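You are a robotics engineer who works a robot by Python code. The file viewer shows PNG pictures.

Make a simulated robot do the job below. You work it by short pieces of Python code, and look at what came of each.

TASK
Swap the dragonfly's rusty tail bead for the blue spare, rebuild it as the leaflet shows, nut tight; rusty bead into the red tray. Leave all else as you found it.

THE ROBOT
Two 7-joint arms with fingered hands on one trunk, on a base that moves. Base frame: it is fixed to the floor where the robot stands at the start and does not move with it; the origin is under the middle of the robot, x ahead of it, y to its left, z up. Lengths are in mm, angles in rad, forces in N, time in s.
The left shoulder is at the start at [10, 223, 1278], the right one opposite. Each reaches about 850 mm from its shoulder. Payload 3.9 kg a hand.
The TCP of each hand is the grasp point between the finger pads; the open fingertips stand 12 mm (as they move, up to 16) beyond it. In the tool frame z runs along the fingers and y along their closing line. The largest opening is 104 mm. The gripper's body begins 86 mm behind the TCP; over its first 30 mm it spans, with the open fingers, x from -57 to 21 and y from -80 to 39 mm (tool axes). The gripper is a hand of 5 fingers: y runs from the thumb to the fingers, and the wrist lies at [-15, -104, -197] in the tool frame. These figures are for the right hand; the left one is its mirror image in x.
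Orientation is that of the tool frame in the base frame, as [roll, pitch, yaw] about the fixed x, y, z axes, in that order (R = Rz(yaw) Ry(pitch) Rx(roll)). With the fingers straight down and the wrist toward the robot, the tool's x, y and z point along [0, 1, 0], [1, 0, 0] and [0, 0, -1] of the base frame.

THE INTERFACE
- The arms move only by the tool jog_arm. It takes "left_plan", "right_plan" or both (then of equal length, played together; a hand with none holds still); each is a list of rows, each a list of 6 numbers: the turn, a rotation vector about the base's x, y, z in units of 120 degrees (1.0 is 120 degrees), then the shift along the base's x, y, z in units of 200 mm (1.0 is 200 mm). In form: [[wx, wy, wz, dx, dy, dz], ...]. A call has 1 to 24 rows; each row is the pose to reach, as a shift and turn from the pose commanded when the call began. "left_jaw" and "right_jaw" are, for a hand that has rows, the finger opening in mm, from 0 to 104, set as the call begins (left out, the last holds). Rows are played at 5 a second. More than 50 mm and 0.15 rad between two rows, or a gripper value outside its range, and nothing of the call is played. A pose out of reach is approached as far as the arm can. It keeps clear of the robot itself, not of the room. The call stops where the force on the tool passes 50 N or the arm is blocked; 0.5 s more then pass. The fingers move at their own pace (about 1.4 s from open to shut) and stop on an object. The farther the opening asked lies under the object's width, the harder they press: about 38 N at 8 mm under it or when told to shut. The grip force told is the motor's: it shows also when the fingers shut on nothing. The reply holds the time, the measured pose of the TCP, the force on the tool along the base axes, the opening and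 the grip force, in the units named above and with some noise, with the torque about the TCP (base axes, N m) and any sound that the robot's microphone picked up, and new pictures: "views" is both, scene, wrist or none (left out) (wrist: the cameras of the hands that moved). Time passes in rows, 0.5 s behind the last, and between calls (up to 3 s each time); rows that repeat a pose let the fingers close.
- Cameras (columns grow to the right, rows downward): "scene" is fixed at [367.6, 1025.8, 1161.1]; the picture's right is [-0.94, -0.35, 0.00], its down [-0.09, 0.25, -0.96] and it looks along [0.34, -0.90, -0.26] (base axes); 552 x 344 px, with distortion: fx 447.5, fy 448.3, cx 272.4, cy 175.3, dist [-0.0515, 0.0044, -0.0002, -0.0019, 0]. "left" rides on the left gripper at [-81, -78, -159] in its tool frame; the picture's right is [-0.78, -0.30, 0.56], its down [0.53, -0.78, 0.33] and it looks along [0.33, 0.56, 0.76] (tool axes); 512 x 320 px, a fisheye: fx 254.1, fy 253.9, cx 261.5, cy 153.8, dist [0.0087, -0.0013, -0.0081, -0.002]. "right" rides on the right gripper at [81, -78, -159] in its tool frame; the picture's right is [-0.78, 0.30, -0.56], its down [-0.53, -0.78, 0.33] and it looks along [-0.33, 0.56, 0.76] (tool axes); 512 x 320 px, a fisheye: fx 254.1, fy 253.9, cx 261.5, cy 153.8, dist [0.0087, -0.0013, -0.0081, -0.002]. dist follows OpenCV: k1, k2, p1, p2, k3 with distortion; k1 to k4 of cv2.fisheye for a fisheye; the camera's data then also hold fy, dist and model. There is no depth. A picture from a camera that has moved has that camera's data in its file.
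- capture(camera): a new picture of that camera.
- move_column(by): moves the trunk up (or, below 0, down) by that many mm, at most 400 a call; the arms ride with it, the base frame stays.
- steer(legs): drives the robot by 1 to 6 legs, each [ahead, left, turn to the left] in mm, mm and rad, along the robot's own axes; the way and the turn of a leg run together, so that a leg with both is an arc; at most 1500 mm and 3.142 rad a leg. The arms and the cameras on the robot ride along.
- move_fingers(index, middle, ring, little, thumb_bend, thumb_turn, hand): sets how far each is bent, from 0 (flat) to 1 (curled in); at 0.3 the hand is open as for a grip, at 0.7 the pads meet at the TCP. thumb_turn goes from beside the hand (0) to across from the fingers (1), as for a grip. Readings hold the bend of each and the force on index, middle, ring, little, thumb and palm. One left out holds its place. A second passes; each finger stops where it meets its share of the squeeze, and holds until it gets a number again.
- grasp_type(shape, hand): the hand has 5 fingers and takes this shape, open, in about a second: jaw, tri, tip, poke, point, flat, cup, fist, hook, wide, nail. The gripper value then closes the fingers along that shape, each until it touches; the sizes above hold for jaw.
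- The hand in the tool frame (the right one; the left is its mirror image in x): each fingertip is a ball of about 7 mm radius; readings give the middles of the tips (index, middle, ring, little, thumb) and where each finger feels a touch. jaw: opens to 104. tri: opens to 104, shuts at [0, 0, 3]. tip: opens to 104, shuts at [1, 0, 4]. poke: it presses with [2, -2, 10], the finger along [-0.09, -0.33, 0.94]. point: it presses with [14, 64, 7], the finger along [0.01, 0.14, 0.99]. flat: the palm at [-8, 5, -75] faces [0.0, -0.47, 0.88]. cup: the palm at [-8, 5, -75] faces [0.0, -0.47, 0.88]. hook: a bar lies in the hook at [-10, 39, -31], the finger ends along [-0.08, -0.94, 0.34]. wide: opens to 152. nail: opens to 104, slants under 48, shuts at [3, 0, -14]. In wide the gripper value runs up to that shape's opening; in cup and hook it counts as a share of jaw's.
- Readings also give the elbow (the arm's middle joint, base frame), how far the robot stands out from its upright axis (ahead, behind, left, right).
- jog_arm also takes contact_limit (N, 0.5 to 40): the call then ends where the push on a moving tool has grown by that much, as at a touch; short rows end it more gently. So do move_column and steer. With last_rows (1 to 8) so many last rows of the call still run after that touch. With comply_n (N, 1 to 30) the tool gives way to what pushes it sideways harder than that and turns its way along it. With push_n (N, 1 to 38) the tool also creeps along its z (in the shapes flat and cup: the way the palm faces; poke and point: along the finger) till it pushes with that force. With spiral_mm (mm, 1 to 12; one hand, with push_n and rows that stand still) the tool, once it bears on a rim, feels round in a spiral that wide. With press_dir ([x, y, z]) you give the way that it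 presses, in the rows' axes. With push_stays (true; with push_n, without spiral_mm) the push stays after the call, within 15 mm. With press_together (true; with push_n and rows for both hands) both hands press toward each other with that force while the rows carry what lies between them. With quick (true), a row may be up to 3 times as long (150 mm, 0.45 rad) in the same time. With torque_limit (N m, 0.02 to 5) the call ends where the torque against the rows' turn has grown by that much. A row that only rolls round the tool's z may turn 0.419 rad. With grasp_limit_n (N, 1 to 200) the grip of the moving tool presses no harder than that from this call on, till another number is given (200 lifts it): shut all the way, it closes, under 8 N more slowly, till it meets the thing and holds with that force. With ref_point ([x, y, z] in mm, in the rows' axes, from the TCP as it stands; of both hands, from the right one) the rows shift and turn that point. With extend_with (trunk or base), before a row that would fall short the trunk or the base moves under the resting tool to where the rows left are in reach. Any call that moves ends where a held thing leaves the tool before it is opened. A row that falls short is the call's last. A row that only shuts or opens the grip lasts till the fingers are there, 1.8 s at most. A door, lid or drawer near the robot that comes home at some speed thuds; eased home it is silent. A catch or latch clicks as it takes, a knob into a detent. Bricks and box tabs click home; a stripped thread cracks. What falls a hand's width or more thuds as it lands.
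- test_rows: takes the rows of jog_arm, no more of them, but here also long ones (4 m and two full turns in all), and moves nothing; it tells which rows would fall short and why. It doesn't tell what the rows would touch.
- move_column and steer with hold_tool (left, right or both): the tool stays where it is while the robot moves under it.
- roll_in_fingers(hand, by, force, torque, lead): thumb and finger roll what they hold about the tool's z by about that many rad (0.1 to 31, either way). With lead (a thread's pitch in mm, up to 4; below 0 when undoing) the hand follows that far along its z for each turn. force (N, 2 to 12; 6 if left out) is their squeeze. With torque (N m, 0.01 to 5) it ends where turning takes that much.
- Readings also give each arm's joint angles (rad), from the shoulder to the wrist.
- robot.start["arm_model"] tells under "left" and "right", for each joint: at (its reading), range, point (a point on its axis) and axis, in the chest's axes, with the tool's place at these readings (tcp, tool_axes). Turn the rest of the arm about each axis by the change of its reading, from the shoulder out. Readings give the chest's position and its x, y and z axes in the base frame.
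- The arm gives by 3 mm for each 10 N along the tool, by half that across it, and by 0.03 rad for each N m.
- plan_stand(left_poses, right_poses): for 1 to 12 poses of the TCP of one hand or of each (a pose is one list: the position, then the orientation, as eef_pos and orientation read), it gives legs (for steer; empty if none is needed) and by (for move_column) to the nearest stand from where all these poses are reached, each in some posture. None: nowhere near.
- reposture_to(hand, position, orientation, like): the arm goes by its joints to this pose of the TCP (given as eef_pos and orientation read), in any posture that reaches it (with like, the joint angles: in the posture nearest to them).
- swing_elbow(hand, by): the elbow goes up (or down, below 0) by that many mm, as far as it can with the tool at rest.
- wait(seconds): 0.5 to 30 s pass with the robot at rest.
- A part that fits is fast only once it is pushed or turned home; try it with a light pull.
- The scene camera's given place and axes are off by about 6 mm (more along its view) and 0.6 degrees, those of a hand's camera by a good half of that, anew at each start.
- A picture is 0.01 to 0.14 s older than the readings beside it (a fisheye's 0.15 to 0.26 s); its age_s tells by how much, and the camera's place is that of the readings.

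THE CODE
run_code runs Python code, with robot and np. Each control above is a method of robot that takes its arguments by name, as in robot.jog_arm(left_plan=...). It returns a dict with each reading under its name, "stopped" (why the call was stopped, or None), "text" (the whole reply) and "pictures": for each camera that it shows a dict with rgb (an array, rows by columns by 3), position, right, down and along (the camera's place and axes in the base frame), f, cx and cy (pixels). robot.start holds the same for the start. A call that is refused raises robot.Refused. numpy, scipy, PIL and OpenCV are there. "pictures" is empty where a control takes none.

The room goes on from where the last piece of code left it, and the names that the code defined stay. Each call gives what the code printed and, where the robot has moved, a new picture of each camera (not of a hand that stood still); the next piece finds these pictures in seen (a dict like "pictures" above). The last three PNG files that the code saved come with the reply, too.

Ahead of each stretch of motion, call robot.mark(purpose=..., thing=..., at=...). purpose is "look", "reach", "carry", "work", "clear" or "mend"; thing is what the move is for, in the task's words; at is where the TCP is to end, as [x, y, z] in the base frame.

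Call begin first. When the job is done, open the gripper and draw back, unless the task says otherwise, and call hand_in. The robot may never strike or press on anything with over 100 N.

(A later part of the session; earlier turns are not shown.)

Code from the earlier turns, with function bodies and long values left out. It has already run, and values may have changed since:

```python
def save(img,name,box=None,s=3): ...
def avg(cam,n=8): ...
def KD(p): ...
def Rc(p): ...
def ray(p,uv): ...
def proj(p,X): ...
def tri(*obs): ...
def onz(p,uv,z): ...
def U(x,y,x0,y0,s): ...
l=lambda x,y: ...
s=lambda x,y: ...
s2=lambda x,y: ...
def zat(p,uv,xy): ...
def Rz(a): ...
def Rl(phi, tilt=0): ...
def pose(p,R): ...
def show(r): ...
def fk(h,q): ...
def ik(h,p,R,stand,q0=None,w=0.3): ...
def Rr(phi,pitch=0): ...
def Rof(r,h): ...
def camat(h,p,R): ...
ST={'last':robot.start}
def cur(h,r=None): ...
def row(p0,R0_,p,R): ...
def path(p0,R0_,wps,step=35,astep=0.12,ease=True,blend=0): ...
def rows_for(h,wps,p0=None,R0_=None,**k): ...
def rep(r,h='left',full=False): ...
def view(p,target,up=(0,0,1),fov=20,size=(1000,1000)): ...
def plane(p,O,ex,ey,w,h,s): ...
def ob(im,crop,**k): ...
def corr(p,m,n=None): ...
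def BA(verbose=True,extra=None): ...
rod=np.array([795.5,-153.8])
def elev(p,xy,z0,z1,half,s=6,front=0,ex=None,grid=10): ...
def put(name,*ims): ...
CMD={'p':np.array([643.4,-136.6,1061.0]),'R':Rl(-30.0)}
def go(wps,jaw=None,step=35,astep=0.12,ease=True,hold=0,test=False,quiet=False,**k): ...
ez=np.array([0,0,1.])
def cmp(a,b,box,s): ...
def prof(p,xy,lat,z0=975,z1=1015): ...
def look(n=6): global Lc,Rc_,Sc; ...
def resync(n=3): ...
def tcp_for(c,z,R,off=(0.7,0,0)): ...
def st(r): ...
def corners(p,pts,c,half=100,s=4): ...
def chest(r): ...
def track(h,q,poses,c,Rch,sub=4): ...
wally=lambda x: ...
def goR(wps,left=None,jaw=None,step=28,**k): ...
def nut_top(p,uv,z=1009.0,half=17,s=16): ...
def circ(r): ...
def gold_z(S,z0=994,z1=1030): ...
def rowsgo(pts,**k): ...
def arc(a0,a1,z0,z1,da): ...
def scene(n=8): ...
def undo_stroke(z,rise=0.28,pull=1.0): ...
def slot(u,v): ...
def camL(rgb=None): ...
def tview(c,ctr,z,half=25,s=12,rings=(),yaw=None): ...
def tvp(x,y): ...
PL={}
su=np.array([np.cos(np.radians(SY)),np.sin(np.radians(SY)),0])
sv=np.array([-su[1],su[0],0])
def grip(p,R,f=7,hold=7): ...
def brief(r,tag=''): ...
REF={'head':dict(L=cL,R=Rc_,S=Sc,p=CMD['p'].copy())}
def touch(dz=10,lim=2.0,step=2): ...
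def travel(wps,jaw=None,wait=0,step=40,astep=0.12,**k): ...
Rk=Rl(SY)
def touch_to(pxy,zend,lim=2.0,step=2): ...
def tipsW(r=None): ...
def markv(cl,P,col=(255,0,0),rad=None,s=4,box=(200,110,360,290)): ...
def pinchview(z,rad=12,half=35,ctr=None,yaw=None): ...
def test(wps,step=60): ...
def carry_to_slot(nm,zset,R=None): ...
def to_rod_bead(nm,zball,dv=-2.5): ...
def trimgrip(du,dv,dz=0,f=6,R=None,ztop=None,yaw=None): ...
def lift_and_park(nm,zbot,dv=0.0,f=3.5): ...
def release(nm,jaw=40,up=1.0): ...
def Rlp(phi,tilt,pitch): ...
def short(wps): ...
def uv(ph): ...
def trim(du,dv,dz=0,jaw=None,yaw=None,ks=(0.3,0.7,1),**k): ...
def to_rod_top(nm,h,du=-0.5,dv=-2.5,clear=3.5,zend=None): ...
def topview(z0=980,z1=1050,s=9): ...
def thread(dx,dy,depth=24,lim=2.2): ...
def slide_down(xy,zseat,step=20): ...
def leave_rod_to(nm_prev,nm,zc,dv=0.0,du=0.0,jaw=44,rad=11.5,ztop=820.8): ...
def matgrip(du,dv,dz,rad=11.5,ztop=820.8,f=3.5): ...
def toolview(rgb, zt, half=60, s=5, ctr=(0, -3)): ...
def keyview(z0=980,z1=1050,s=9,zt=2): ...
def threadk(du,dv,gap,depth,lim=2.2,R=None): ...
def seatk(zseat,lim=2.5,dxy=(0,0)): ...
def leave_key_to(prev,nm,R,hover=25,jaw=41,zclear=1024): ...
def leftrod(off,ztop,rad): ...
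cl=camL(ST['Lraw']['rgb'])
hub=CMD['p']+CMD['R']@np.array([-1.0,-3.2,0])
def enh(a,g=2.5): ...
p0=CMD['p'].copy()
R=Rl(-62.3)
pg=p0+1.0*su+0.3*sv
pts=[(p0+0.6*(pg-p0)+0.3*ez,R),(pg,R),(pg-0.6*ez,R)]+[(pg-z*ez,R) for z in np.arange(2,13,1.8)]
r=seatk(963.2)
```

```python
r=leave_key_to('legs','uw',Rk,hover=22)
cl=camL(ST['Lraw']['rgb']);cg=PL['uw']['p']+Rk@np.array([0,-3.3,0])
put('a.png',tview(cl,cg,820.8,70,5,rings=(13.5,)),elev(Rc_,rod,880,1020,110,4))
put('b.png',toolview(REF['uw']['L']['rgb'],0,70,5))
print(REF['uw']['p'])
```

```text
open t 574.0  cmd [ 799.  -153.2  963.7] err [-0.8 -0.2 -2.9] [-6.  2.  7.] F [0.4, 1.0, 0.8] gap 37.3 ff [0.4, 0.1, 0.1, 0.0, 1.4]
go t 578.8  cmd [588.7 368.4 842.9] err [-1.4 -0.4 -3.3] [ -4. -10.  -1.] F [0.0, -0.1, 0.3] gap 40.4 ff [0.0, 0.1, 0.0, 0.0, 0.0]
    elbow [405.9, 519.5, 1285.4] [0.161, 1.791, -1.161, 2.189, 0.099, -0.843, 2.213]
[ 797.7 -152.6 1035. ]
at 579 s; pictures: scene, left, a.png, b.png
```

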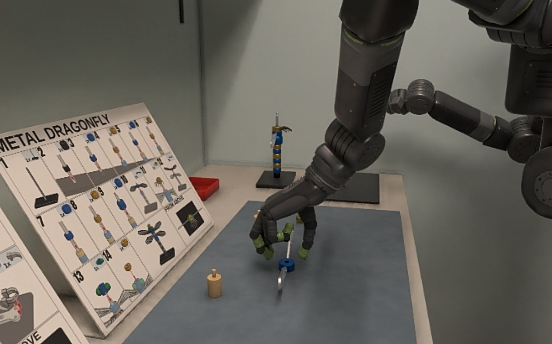

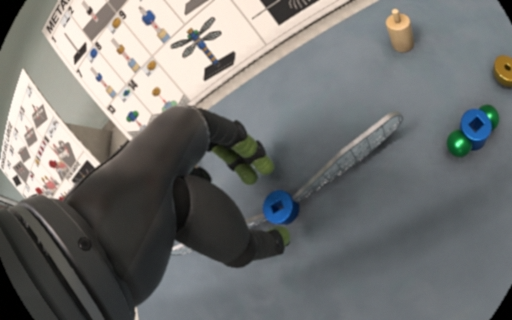

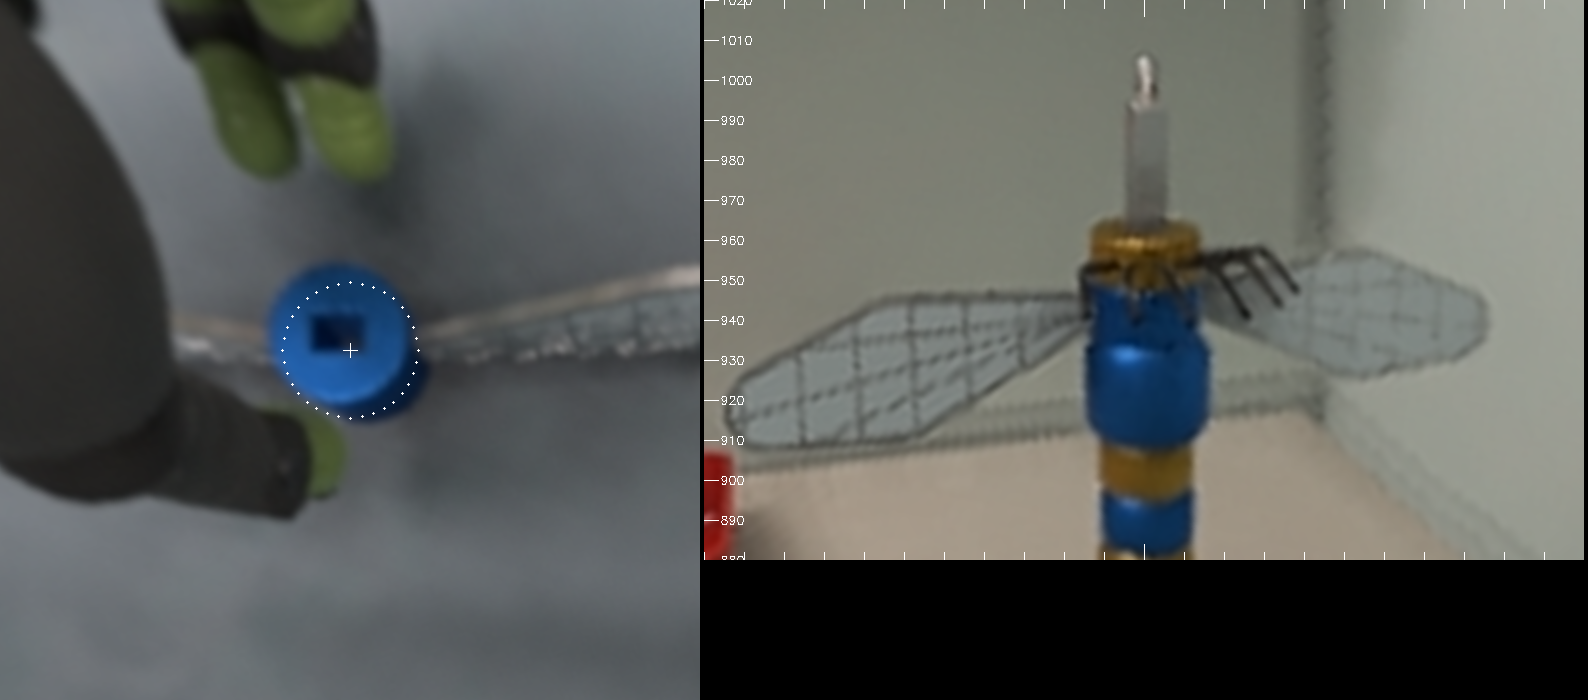

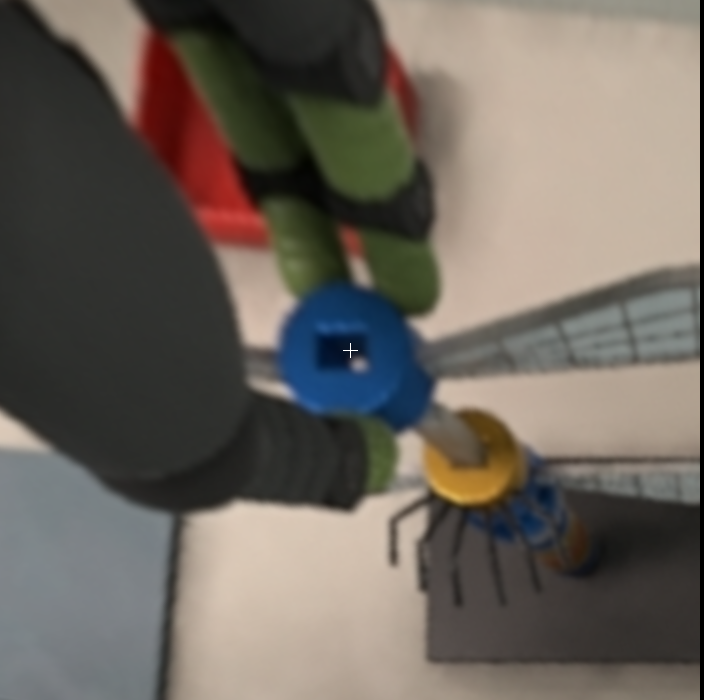

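```python
q=PL['uw']['p']+1.8*su+0.0*sv;q[2]=824.0
r=travel([(q+[0,0,7],Rk,5),(q,Rk,2.5)],contact_limit=2);st(r)
look(6)
put('a.png',toolview(ST['Lraw']['rgb'],0,40,8),toolview(REF['uw']['L']['rgb'],0,40,8))
put('b.png',elev(Sc,q[:2],790,870,45,7))
```

```text
go t 580.5  cmd [590.4 368.8 824. ] err [-1.3 -1.  -2.9] [ -4. -10.  -1.] F [-0.3, -0.1, -0.8] gap 40.4 ff [0.0, 0.0, 0.0, 0.0, 0.0]
    elbow [416.2, 517.9, 1266.8] [0.154, 1.733, -1.168, 2.142, 0.073, -0.848, 2.213]
   M [0.0, 0.02, -0.05] tips [[-8.5, 27.1, 3.8], [7.9, 27.2, 3.9], [-0.3, -29.5, 2.5]] touch None
at 580 s; pictures: scene, left, a.png, b.png
```

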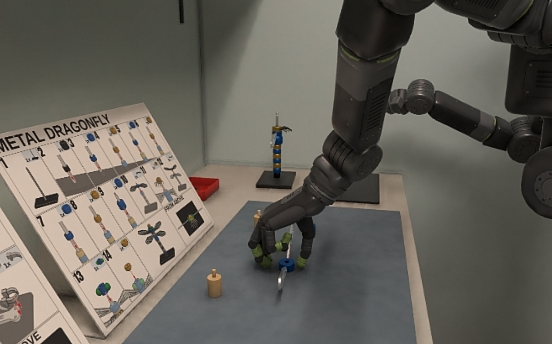

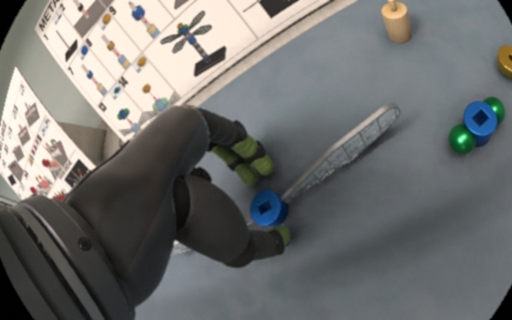

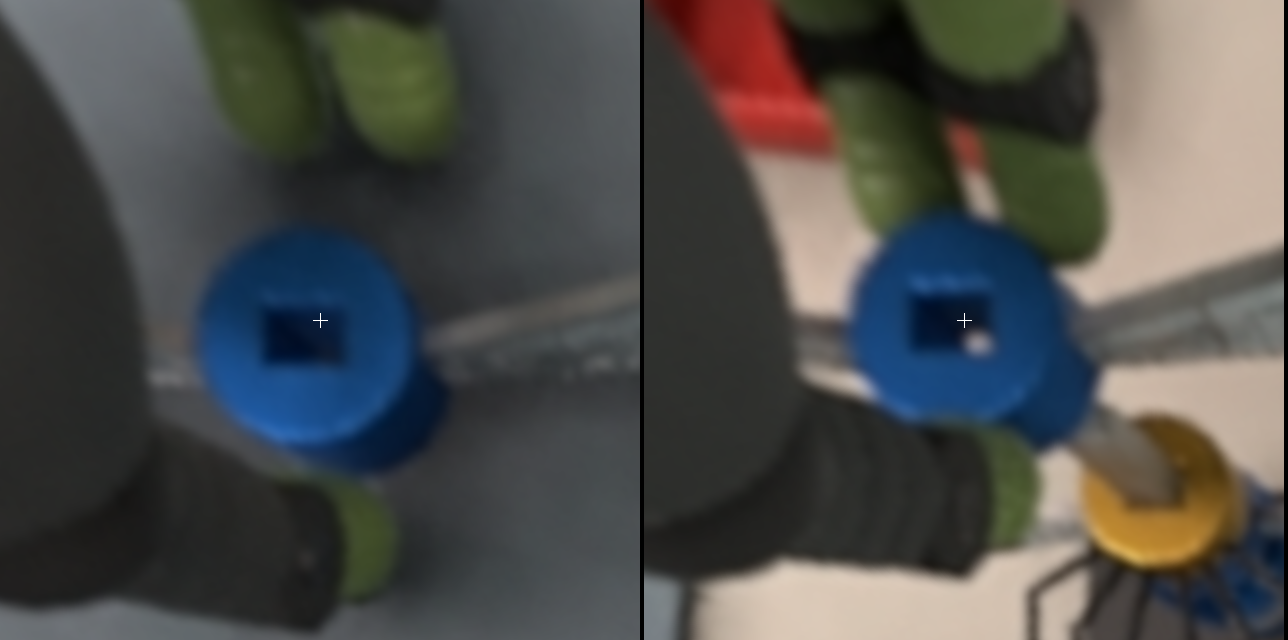

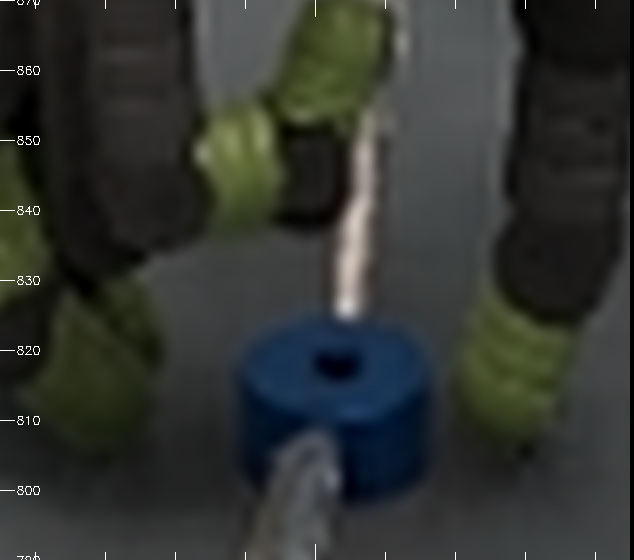

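```python
pg=CMD['p']-1.3*su
r=rowsgo([(CMD['p']*0.5+pg*0.5,Rk)]+[(pg,Rk)]*4,left_jaw=0,grasp_limit_n=7);brief(r,'grip');st(r);print(circ(r))
look(6)
put('a.png',toolview(ST['Lraw']['rgb'],0,30,10),toolview(REF['uw']['L']['rgb'],0,30,10))
put('b.png',toolview(ST['Lraw']['rgb'],25,130,3)[250:530],toolview(REF['uw']['L']['rgb'],25,130,3)[250:530])
```

```text
grip t 582.6  cmd [589.1 368.5 824. ] err [-0.6 -0.2 -3. ] [ -4. -10.  -1.] F [-0.2, -0.4, 0.4] gap 19.5 ff [2.9, 3.8, 0.0, 0.1, 5.6]
   M [0.01, 0.01, -0.01] tips [[-9.5, 13.8, 4.3], [8.6, 18.0, 4.2], [0.3, -18.3, 3.2]] touch [[-4.5, 9.7, 4.0], [8.6, 13.1, 3.3], None, None, [2.5, -14.2, 3.0]]
(array([3.2, 0.1]), np.float64(18.661915006131995), array([132.9,  73.2, -99. ]))
at 583 s; pictures: scene, left, a.png, b.png
```

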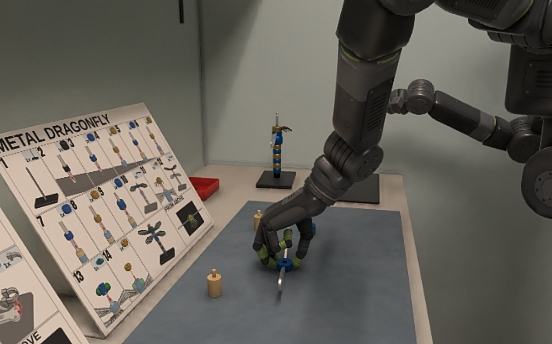

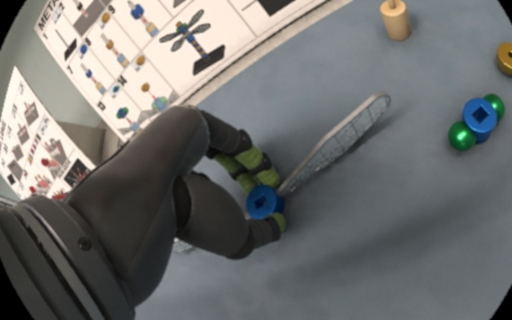

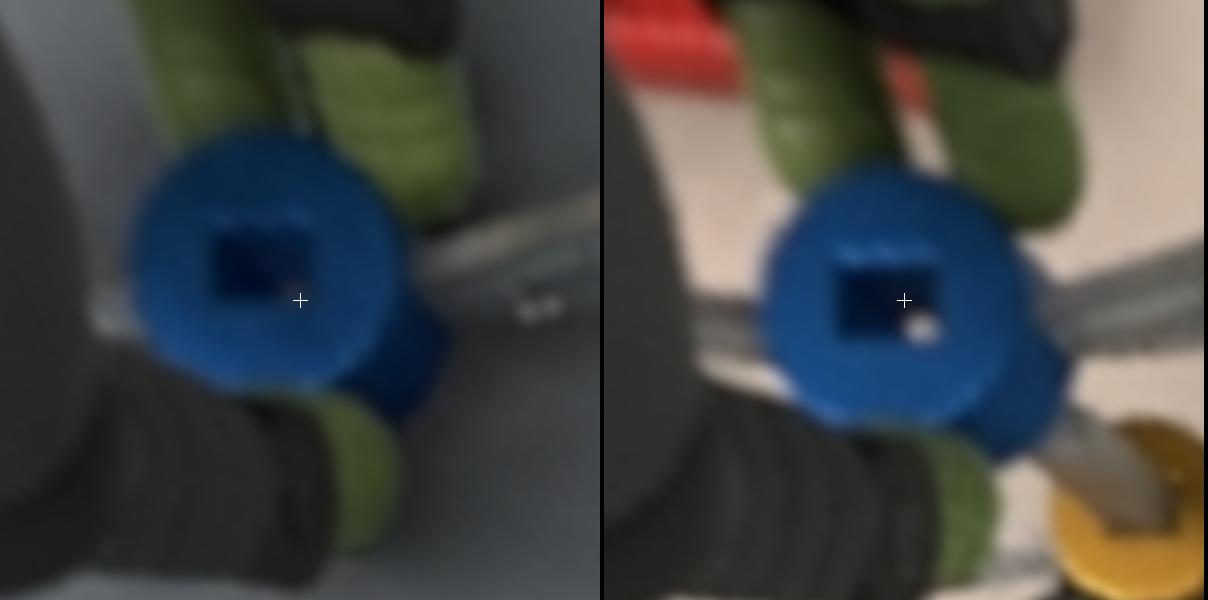

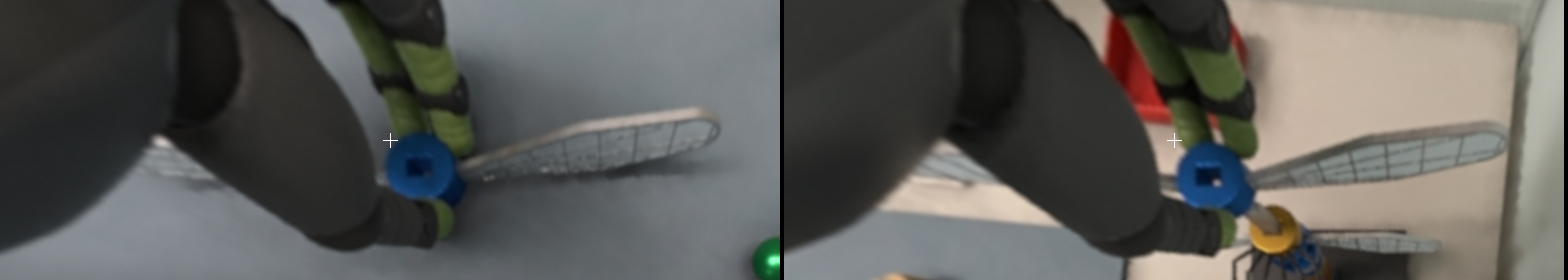

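```python
Ru=Rl(12.6);offu=np.array([3.3,0.1,0]);p0=CMD['p'].copy()
tg=tcp_for((796.7,-152.0),1028.5,Ru,offu)
robot.mark(purpose='carry',thing='upper wings',at=[float(tg[0]),float(tg[1]),978.5])
r=travel([(p0+[0,0,22],Rk,12),(p0+[10,-30,85],Rk,36),(tg-50*su+110*sv+[0,0,5],Ru,46),(tg-22*su+25*sv+[0,0,8],Ru,32),(tg-4*su+4*sv+[0,0,5],Ru,13),(tg,Ru,5)]);st(r)
look(8);keyview(zt=0)
put('b.png',toolview(REF['uw']['L']['rgb'],0,20,12),elev(REF['uw']['R'],rod,980,1050,25,9),elev(REF['uw']['S'],rod,980,1050,30,9))
leftrod(offu,963.2,13.5)
```

```text
go t 587.9  cmd [ 797.3 -155.2 1028.5] err [-0.8 -1.4 -3. ] [-6. -7. -1.] F [0.1, 0.8, -0.1] gap 19.7 ff [3.0, 4.4, 0.0, 0.0, 5.9]
    elbow [532.2, 90.4, 1159.4] [1.326, 0.091, -0.902, 0.813, 0.304, -1.602, 1.203]
   M [-0.01, 0.02, -0.03] tips [[-9.5, 13.8, 4.3], [8.6, 18.0, 4.2], [0.9, -17.9, 2.9]] touch [[-4.4, 10.3, 4.3], [7.8, 13.8, 3.9], None, None, [2.1, -12.6, 3.2]]
at 588 s; pictures: scene, left, a.png, b.png, c.png
```

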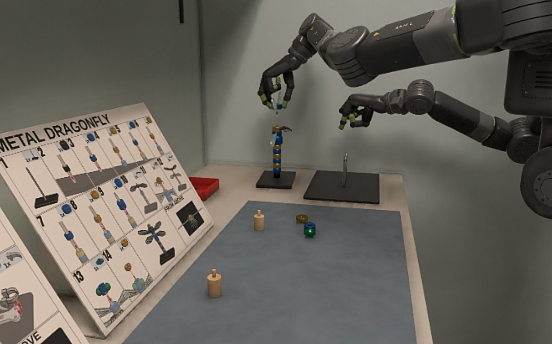

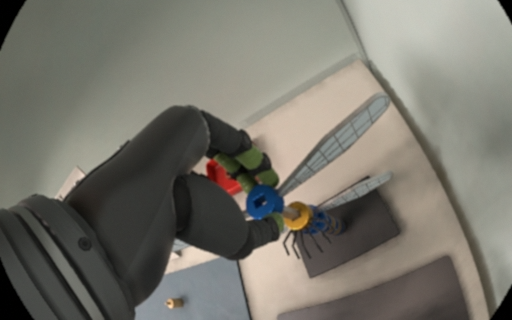

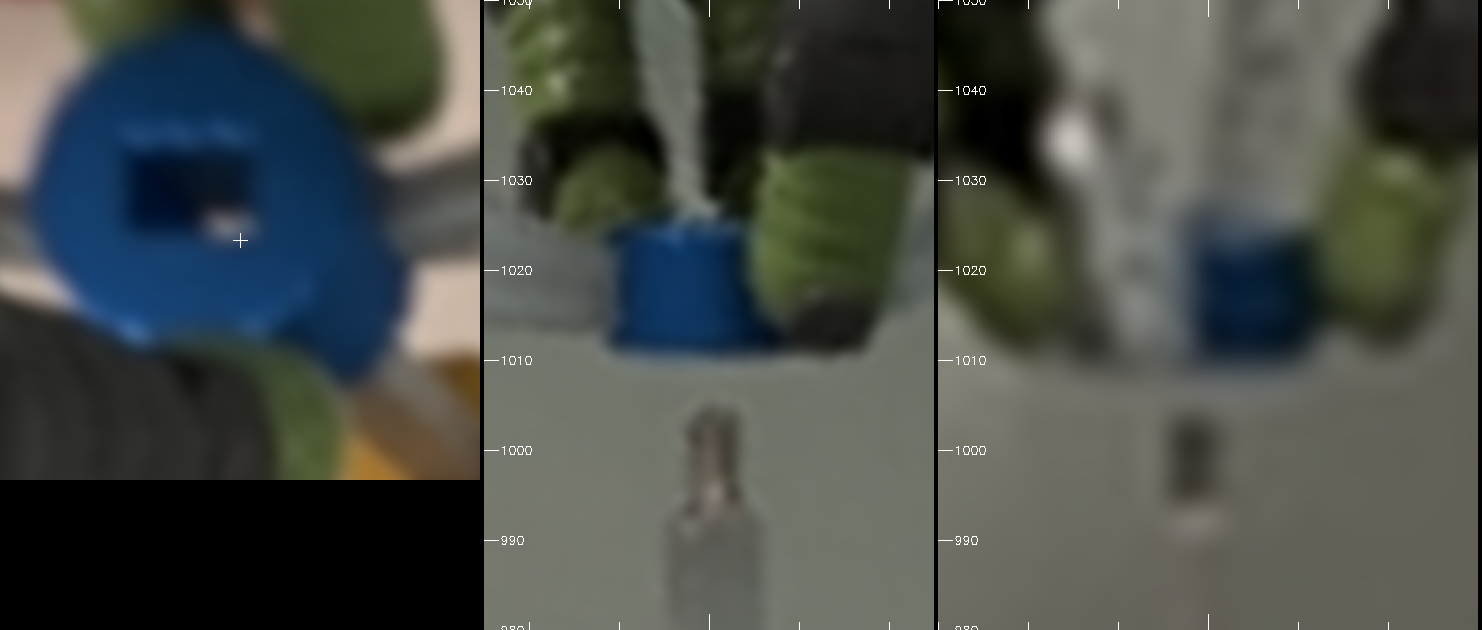

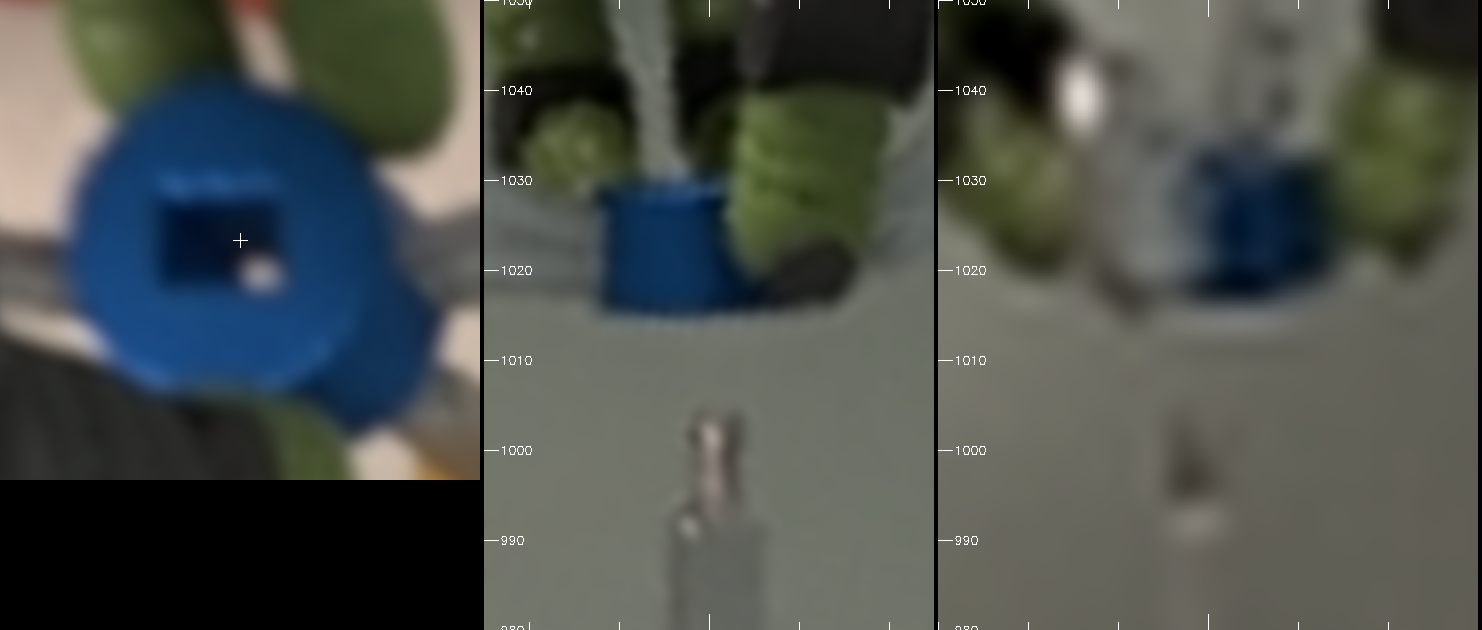

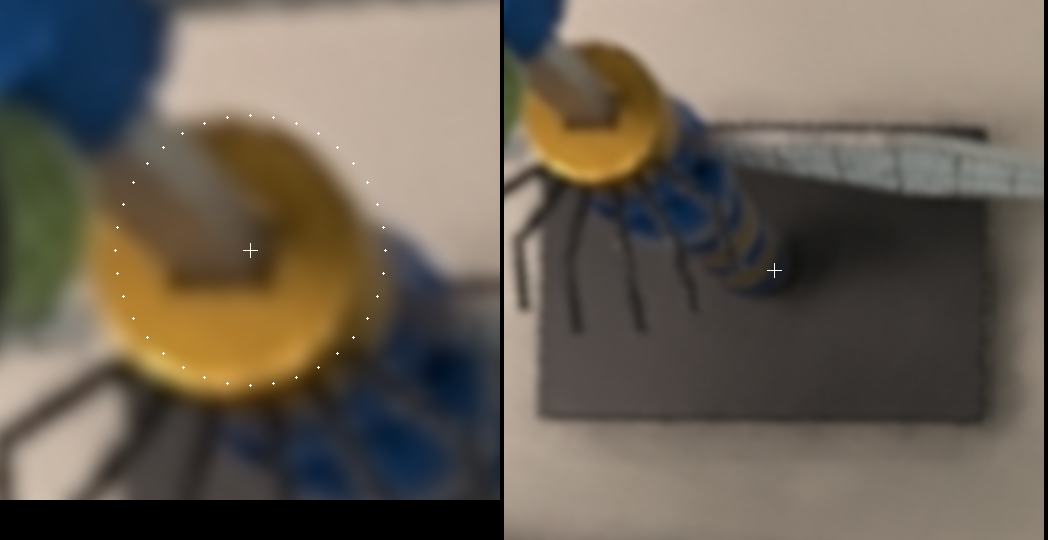

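```python
r=threadk(-0.6,1.1,6,29,lim=2.5)
```

```text
thread t 590.8  cmd [ 796.5 -154.3 1000.4] err [-0.4 -1.1 -3.6] [-4. -8.  0.] F [1.2, 0.7, -0.4] gap 20.1 ff [3.4, 4.8, 0.0, 0.0, 5.6]
   M [0.0, -0.05, 0.0] tips [[-9.5, 13.8, 4.3], [7.6, 17.8, 3.6], [0.7, -19.3, 3.1]] touch [[-4.8, 11.3, 4.3], [7.2, 13.7, 4.1], None, None, [1.8, -12.7, 3.3]]
at 591 s; pictures: scene, left, a.png
```

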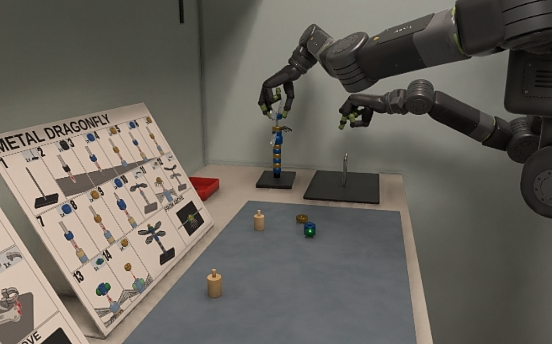

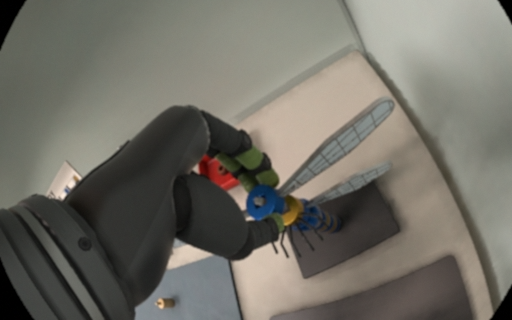

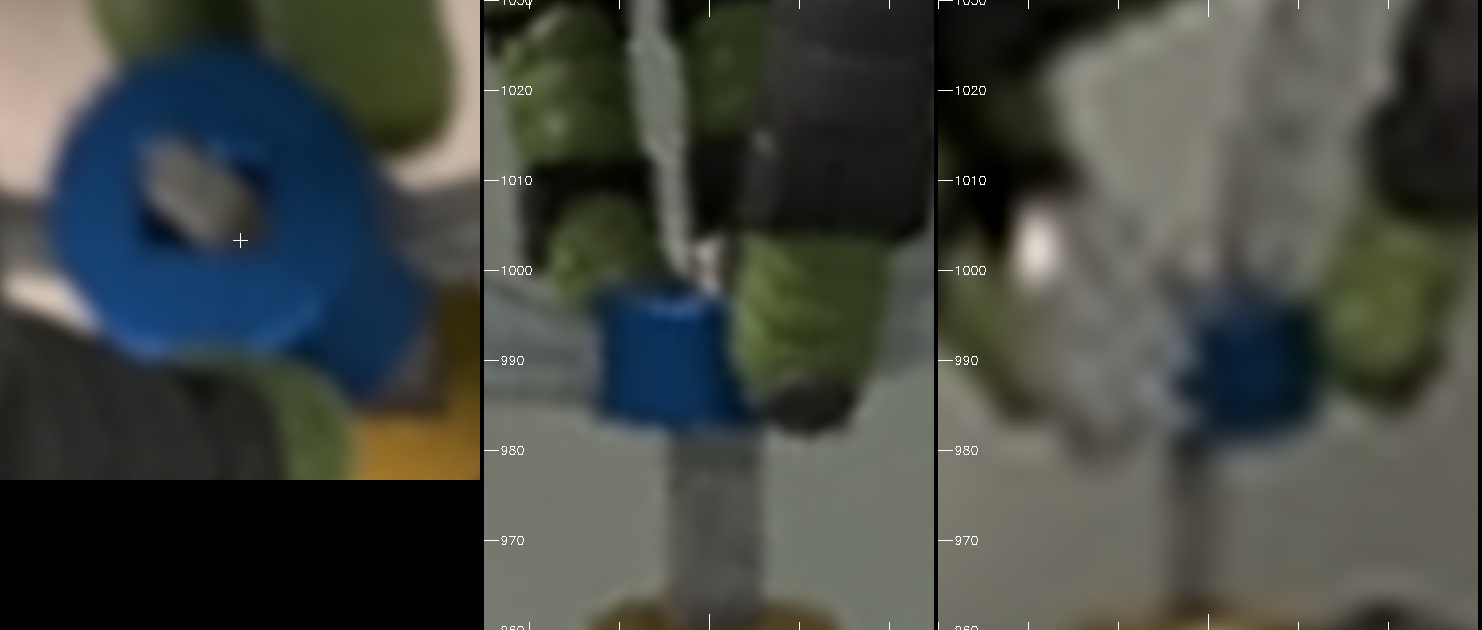

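```python
r=seatk(979.0,dxy=(0.5,0))
```

```text
seat t 593.0 stopped in row 8 (left hand): the force on the tool changed by as much as was asked; the commanded pose now lies on the row's line, as far along as the tool got cmd [ 797.  -154.3  978.3] err [0. 0. 0.] [0. 0. 0.] F [0.8, -0.7, 1.8] gap 20.1 ff [3.1, 4.7, 0.0, 0.0, 6.1]
   M [0.04, -0.03, -0.03] tips [[-9.5, 13.8, 4.3], [8.7, 16.8, 3.7], [0.0, -18.8, 3.1]] touch [[-4.5, 9.9, 3.7], [6.9, 12.3, 4.7], None, None, [1.2, -13.8, 3.0]]
at 593 s; pictures: scene, left, a.png
```

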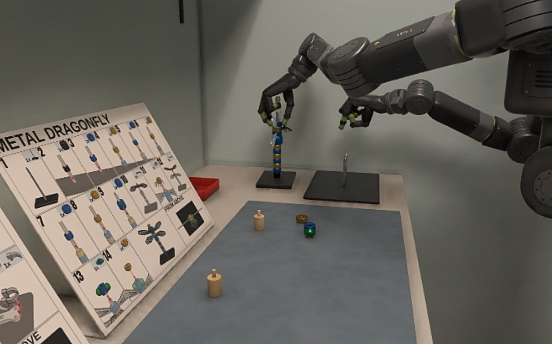

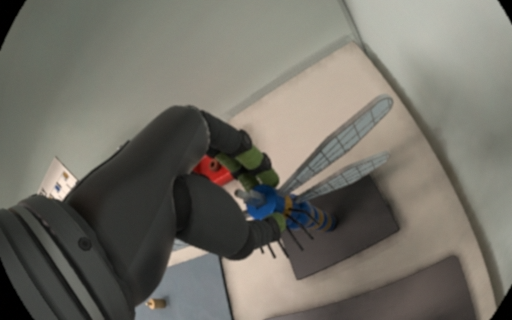

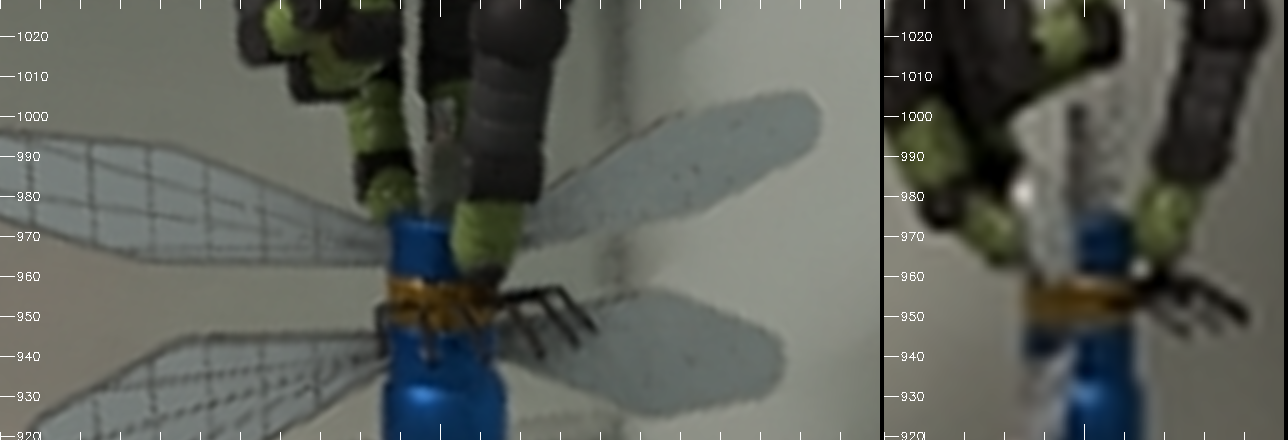

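```python
r=leave_key_to('uw','head',Rk,hover=28,zclear=1030)
cl=camL(ST['Lraw']['rgb']);cg=PL['head']['p']+Rk@np.array([0,-2.5,0]);zz=r['left_eef_pos'][2]-CMD['p'][2]
put('a.png',tview(cl,cg,826.8-zz,40,8,rings=(13,)),elev(Rc_,rod,880,1020,110,4))
put('b.png',toolview(REF['head']['L']['rgb'],5,40,8))
print(REF['head']['p'])
```

```text
open t 594.8  cmd [ 797.  -154.3  978.3] err [-0.5 -2.1 -4. ] [-5. -7. -1.] F [-0.2, 0.6, 0.1] gap 40.4 ff [0.1, 0.0, 0.0, 0.0, 0.0]
go t 599.0  cmd [593.1 207.2 850.1] err [-1.5 -1.5 -2.4] [-5. -4.  1.] F [0.3, 0.2, 0.0] gap 40.6 ff [0.0, 0.1, 0.0, 0.0, 0.0]
    elbow [428.4, 484.9, 1112.1] [0.155, 1.234, -0.728, 2.269, 0.288, -1.48, 1.759]
[ 798.6 -152.  1038. ]
at 599 s; pictures: scene, left, a.png, b.png
```

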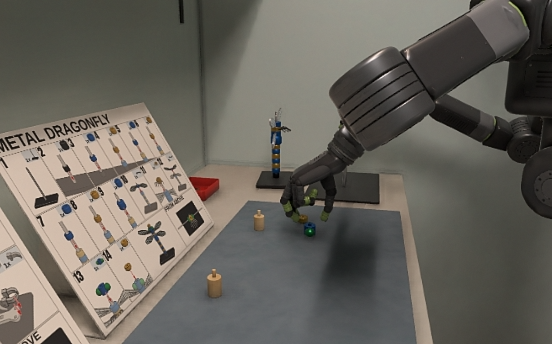

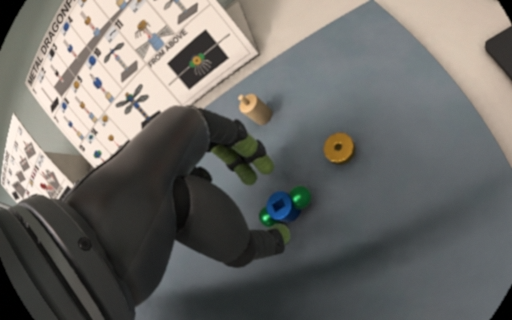

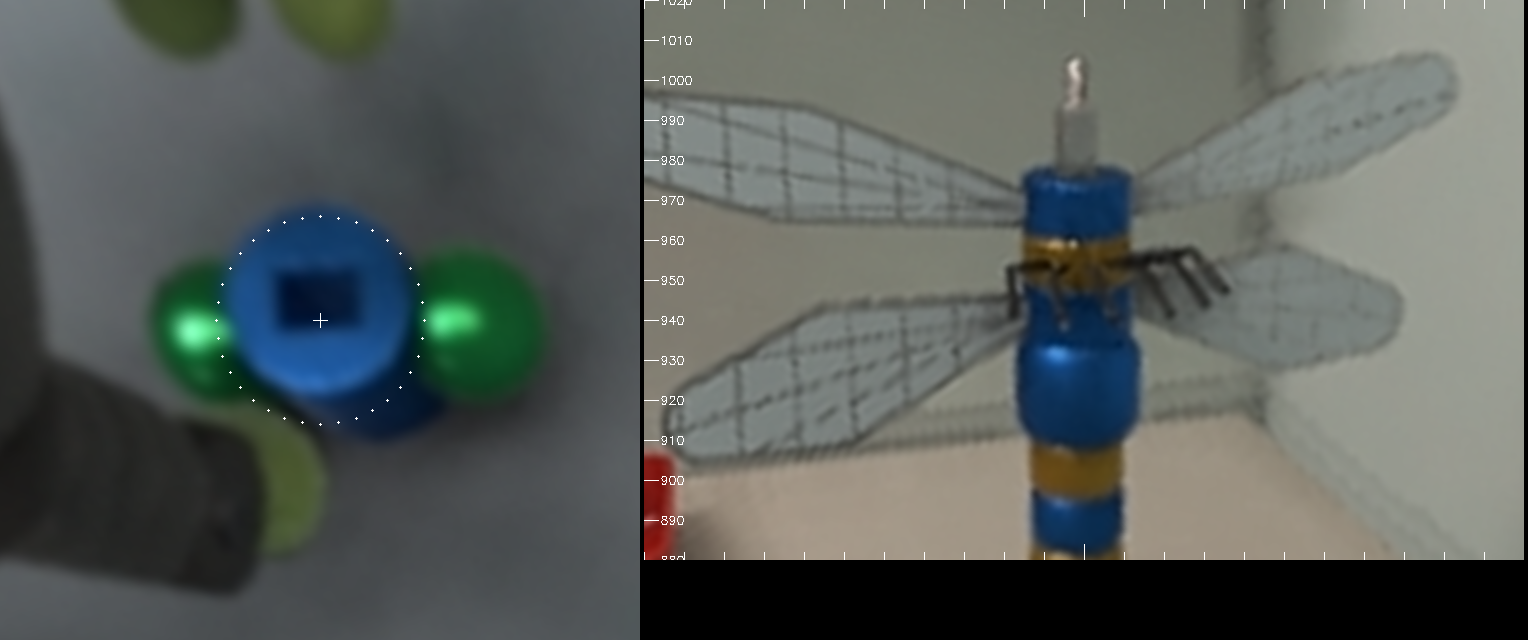

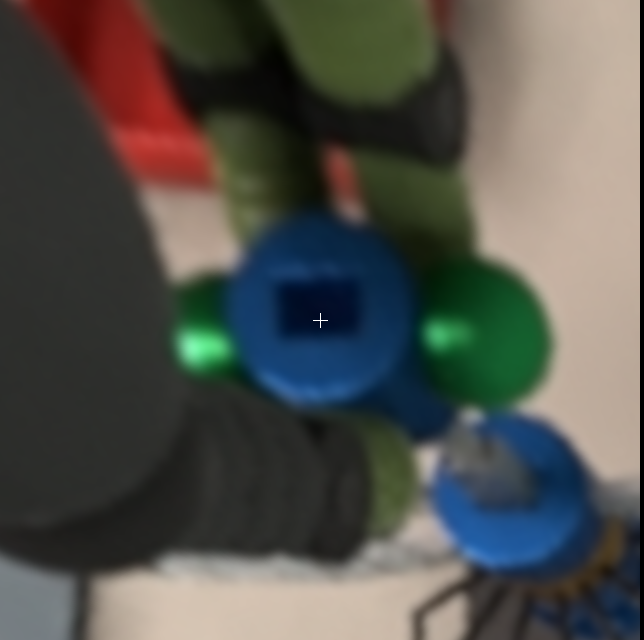

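```python
q=PL['head']['p']+1.0*su;q[2]=824.4
r=travel([(q+[0,0,8],Rk,9),(q,Rk,3.5)]);st(r)
look(6)
put('a.png',toolview(ST['Lraw']['rgb'],5,40,8),toolview(REF['head']['L']['rgb'],5,40,8))
put('b.png',elev(Sc,q[:2],790,870,45,7))
```

```text
go t 600.7  cmd [594.1 207.4 824.4] err [-1.8 -1.9 -2.7] [-5. -4.  1.] F [0.0, 0.1, 0.0] gap 40.6 ff [0.1, 0.1, 0.1, 0.0, 0.1]
    elbow [427.7, 482.4, 1102.3] [0.15, 1.199, -0.785, 2.203, 0.229, -1.428, 1.78]
   M [0.01, -0.01, -0.01] tips [[-9.0, 25.7, 3.8], [9.2, 27.1, 4.6], [0.0, -28.0, 3.5]] touch None
at 601 s; pictures: scene, left, a.png, b.png
```

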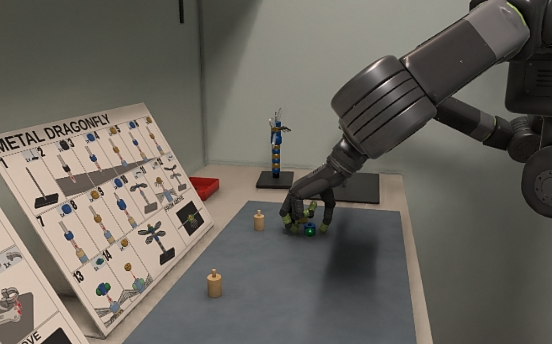

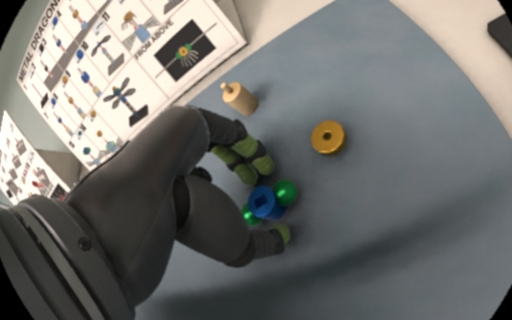

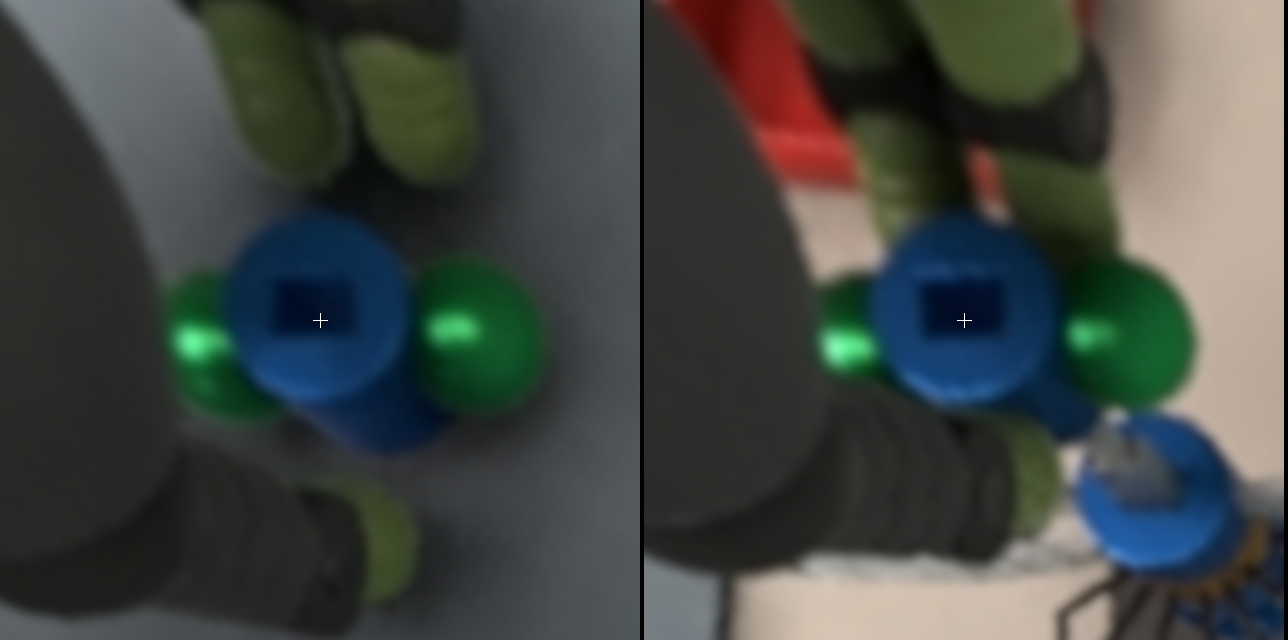

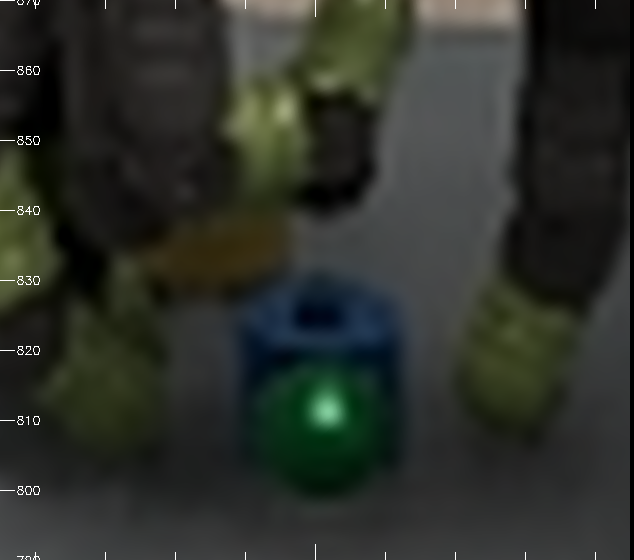

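```python
r=rowsgo([(CMD['p'],Rk)]*5,left_jaw=0,grasp_limit_n=7);brief(r,'grip');st(r);print(circ(r))
look(6)
put('a.png',toolview(ST['Lraw']['rgb'],5,32,10),toolview(REF['head']['L']['rgb'],5,32,10))
```

```text
grip t 603.1  cmd [594.1 207.4 824.4] err [-1.7 -2.3 -2.7] [-5. -4.  1.] F [0.0, 0.2, 0.3] gap 15.9 ff [2.6, 3.2, 0.0, 0.0, 5.5]
   M [0.02, -0.02, -0.03] tips [[-9.0, 13.7, 4.1], [8.8, 14.5, 3.9], [0.2, -18.3, 2.7]] touch [[-9.7, 7.6, 3.7], [7.0, 9.9, 4.1], None, None, [2.3, -13.2, 2.9]]
(array([ 0.6, -0.9]), np.float64(17.433673542361554), array([123.3,  61.8, -91.2]))
at 603 s; pictures: scene, left, a.png
```

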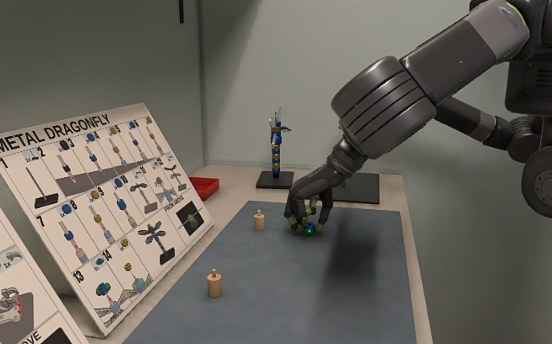

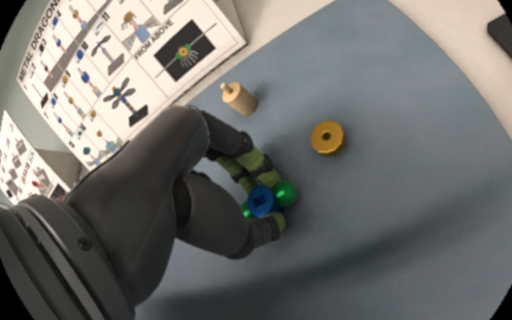

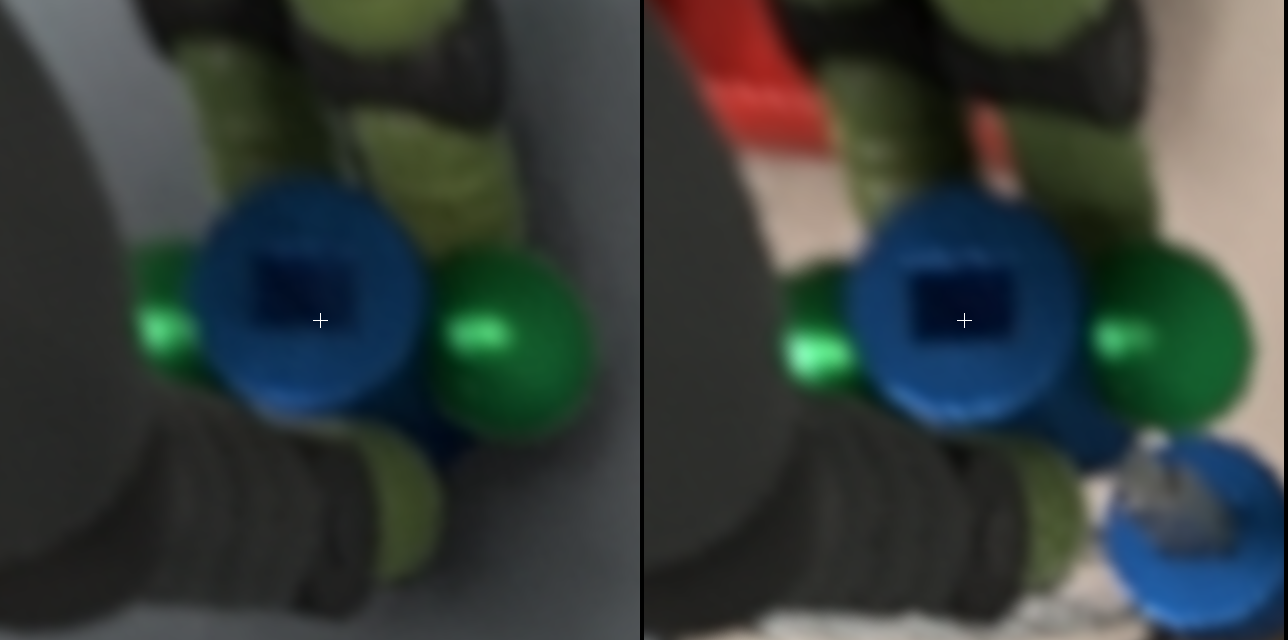

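```python
Rh=Rl(15.2);offh=np.array([1.3,-0.4,0]);p0=CMD['p'].copy()
tg=tcp_for((796.4,-150.6),1030.5,Rh,offh)
robot.mark(purpose='carry',thing='head',at=[float(tg[0]),float(tg[1]),995])
r=travel([(p0+[0,0,22],Rk,12),(p0+[12,-25,85],Rk,36),(tg-75*su+90*sv+[0,0,0],Rh,46),(tg-28*su+18*sv+[0,0,7],Rh,32),(tg-4*su+3*sv+[0,0,4],Rh,13),(tg,Rh,5)]);st(r)
look(8);keyview(zt=5)
put('b.png',toolview(REF['head']['L']['rgb'],5,20,12),elev(REF['head']['R'],rod,980,1050,25,9),elev(REF['head']['S'],rod,980,1050,30,9))
leftrod(offh,977.2,13.5)
```

```text
go t 607.8  cmd [ 797.1 -151.7 1030.5] err [-1.1 -1.  -3.4] [ -6. -11.  -3.] F [-0.1, 0.4, 0.0] gap 15.7 ff [3.0, 3.0, 0.0, 0.0, 5.3]
    elbow [535.6, 94.3, 1165.3] [1.353, 0.105, -0.974, 0.812, 0.363, -1.618, 1.267]
   M [0.02, -0.02, 0.0] tips [[-9.0, 13.7, 4.1], [9.5, 14.1, 4.5], [0.2, -18.3, 2.7]] touch [[-8.6, 7.9, 3.5], [7.4, 9.2, 4.5], None, None, [0.5, -13.1, 3.3]]
at 608 s; pictures: scene, left, a.png, b.png, c.png
```

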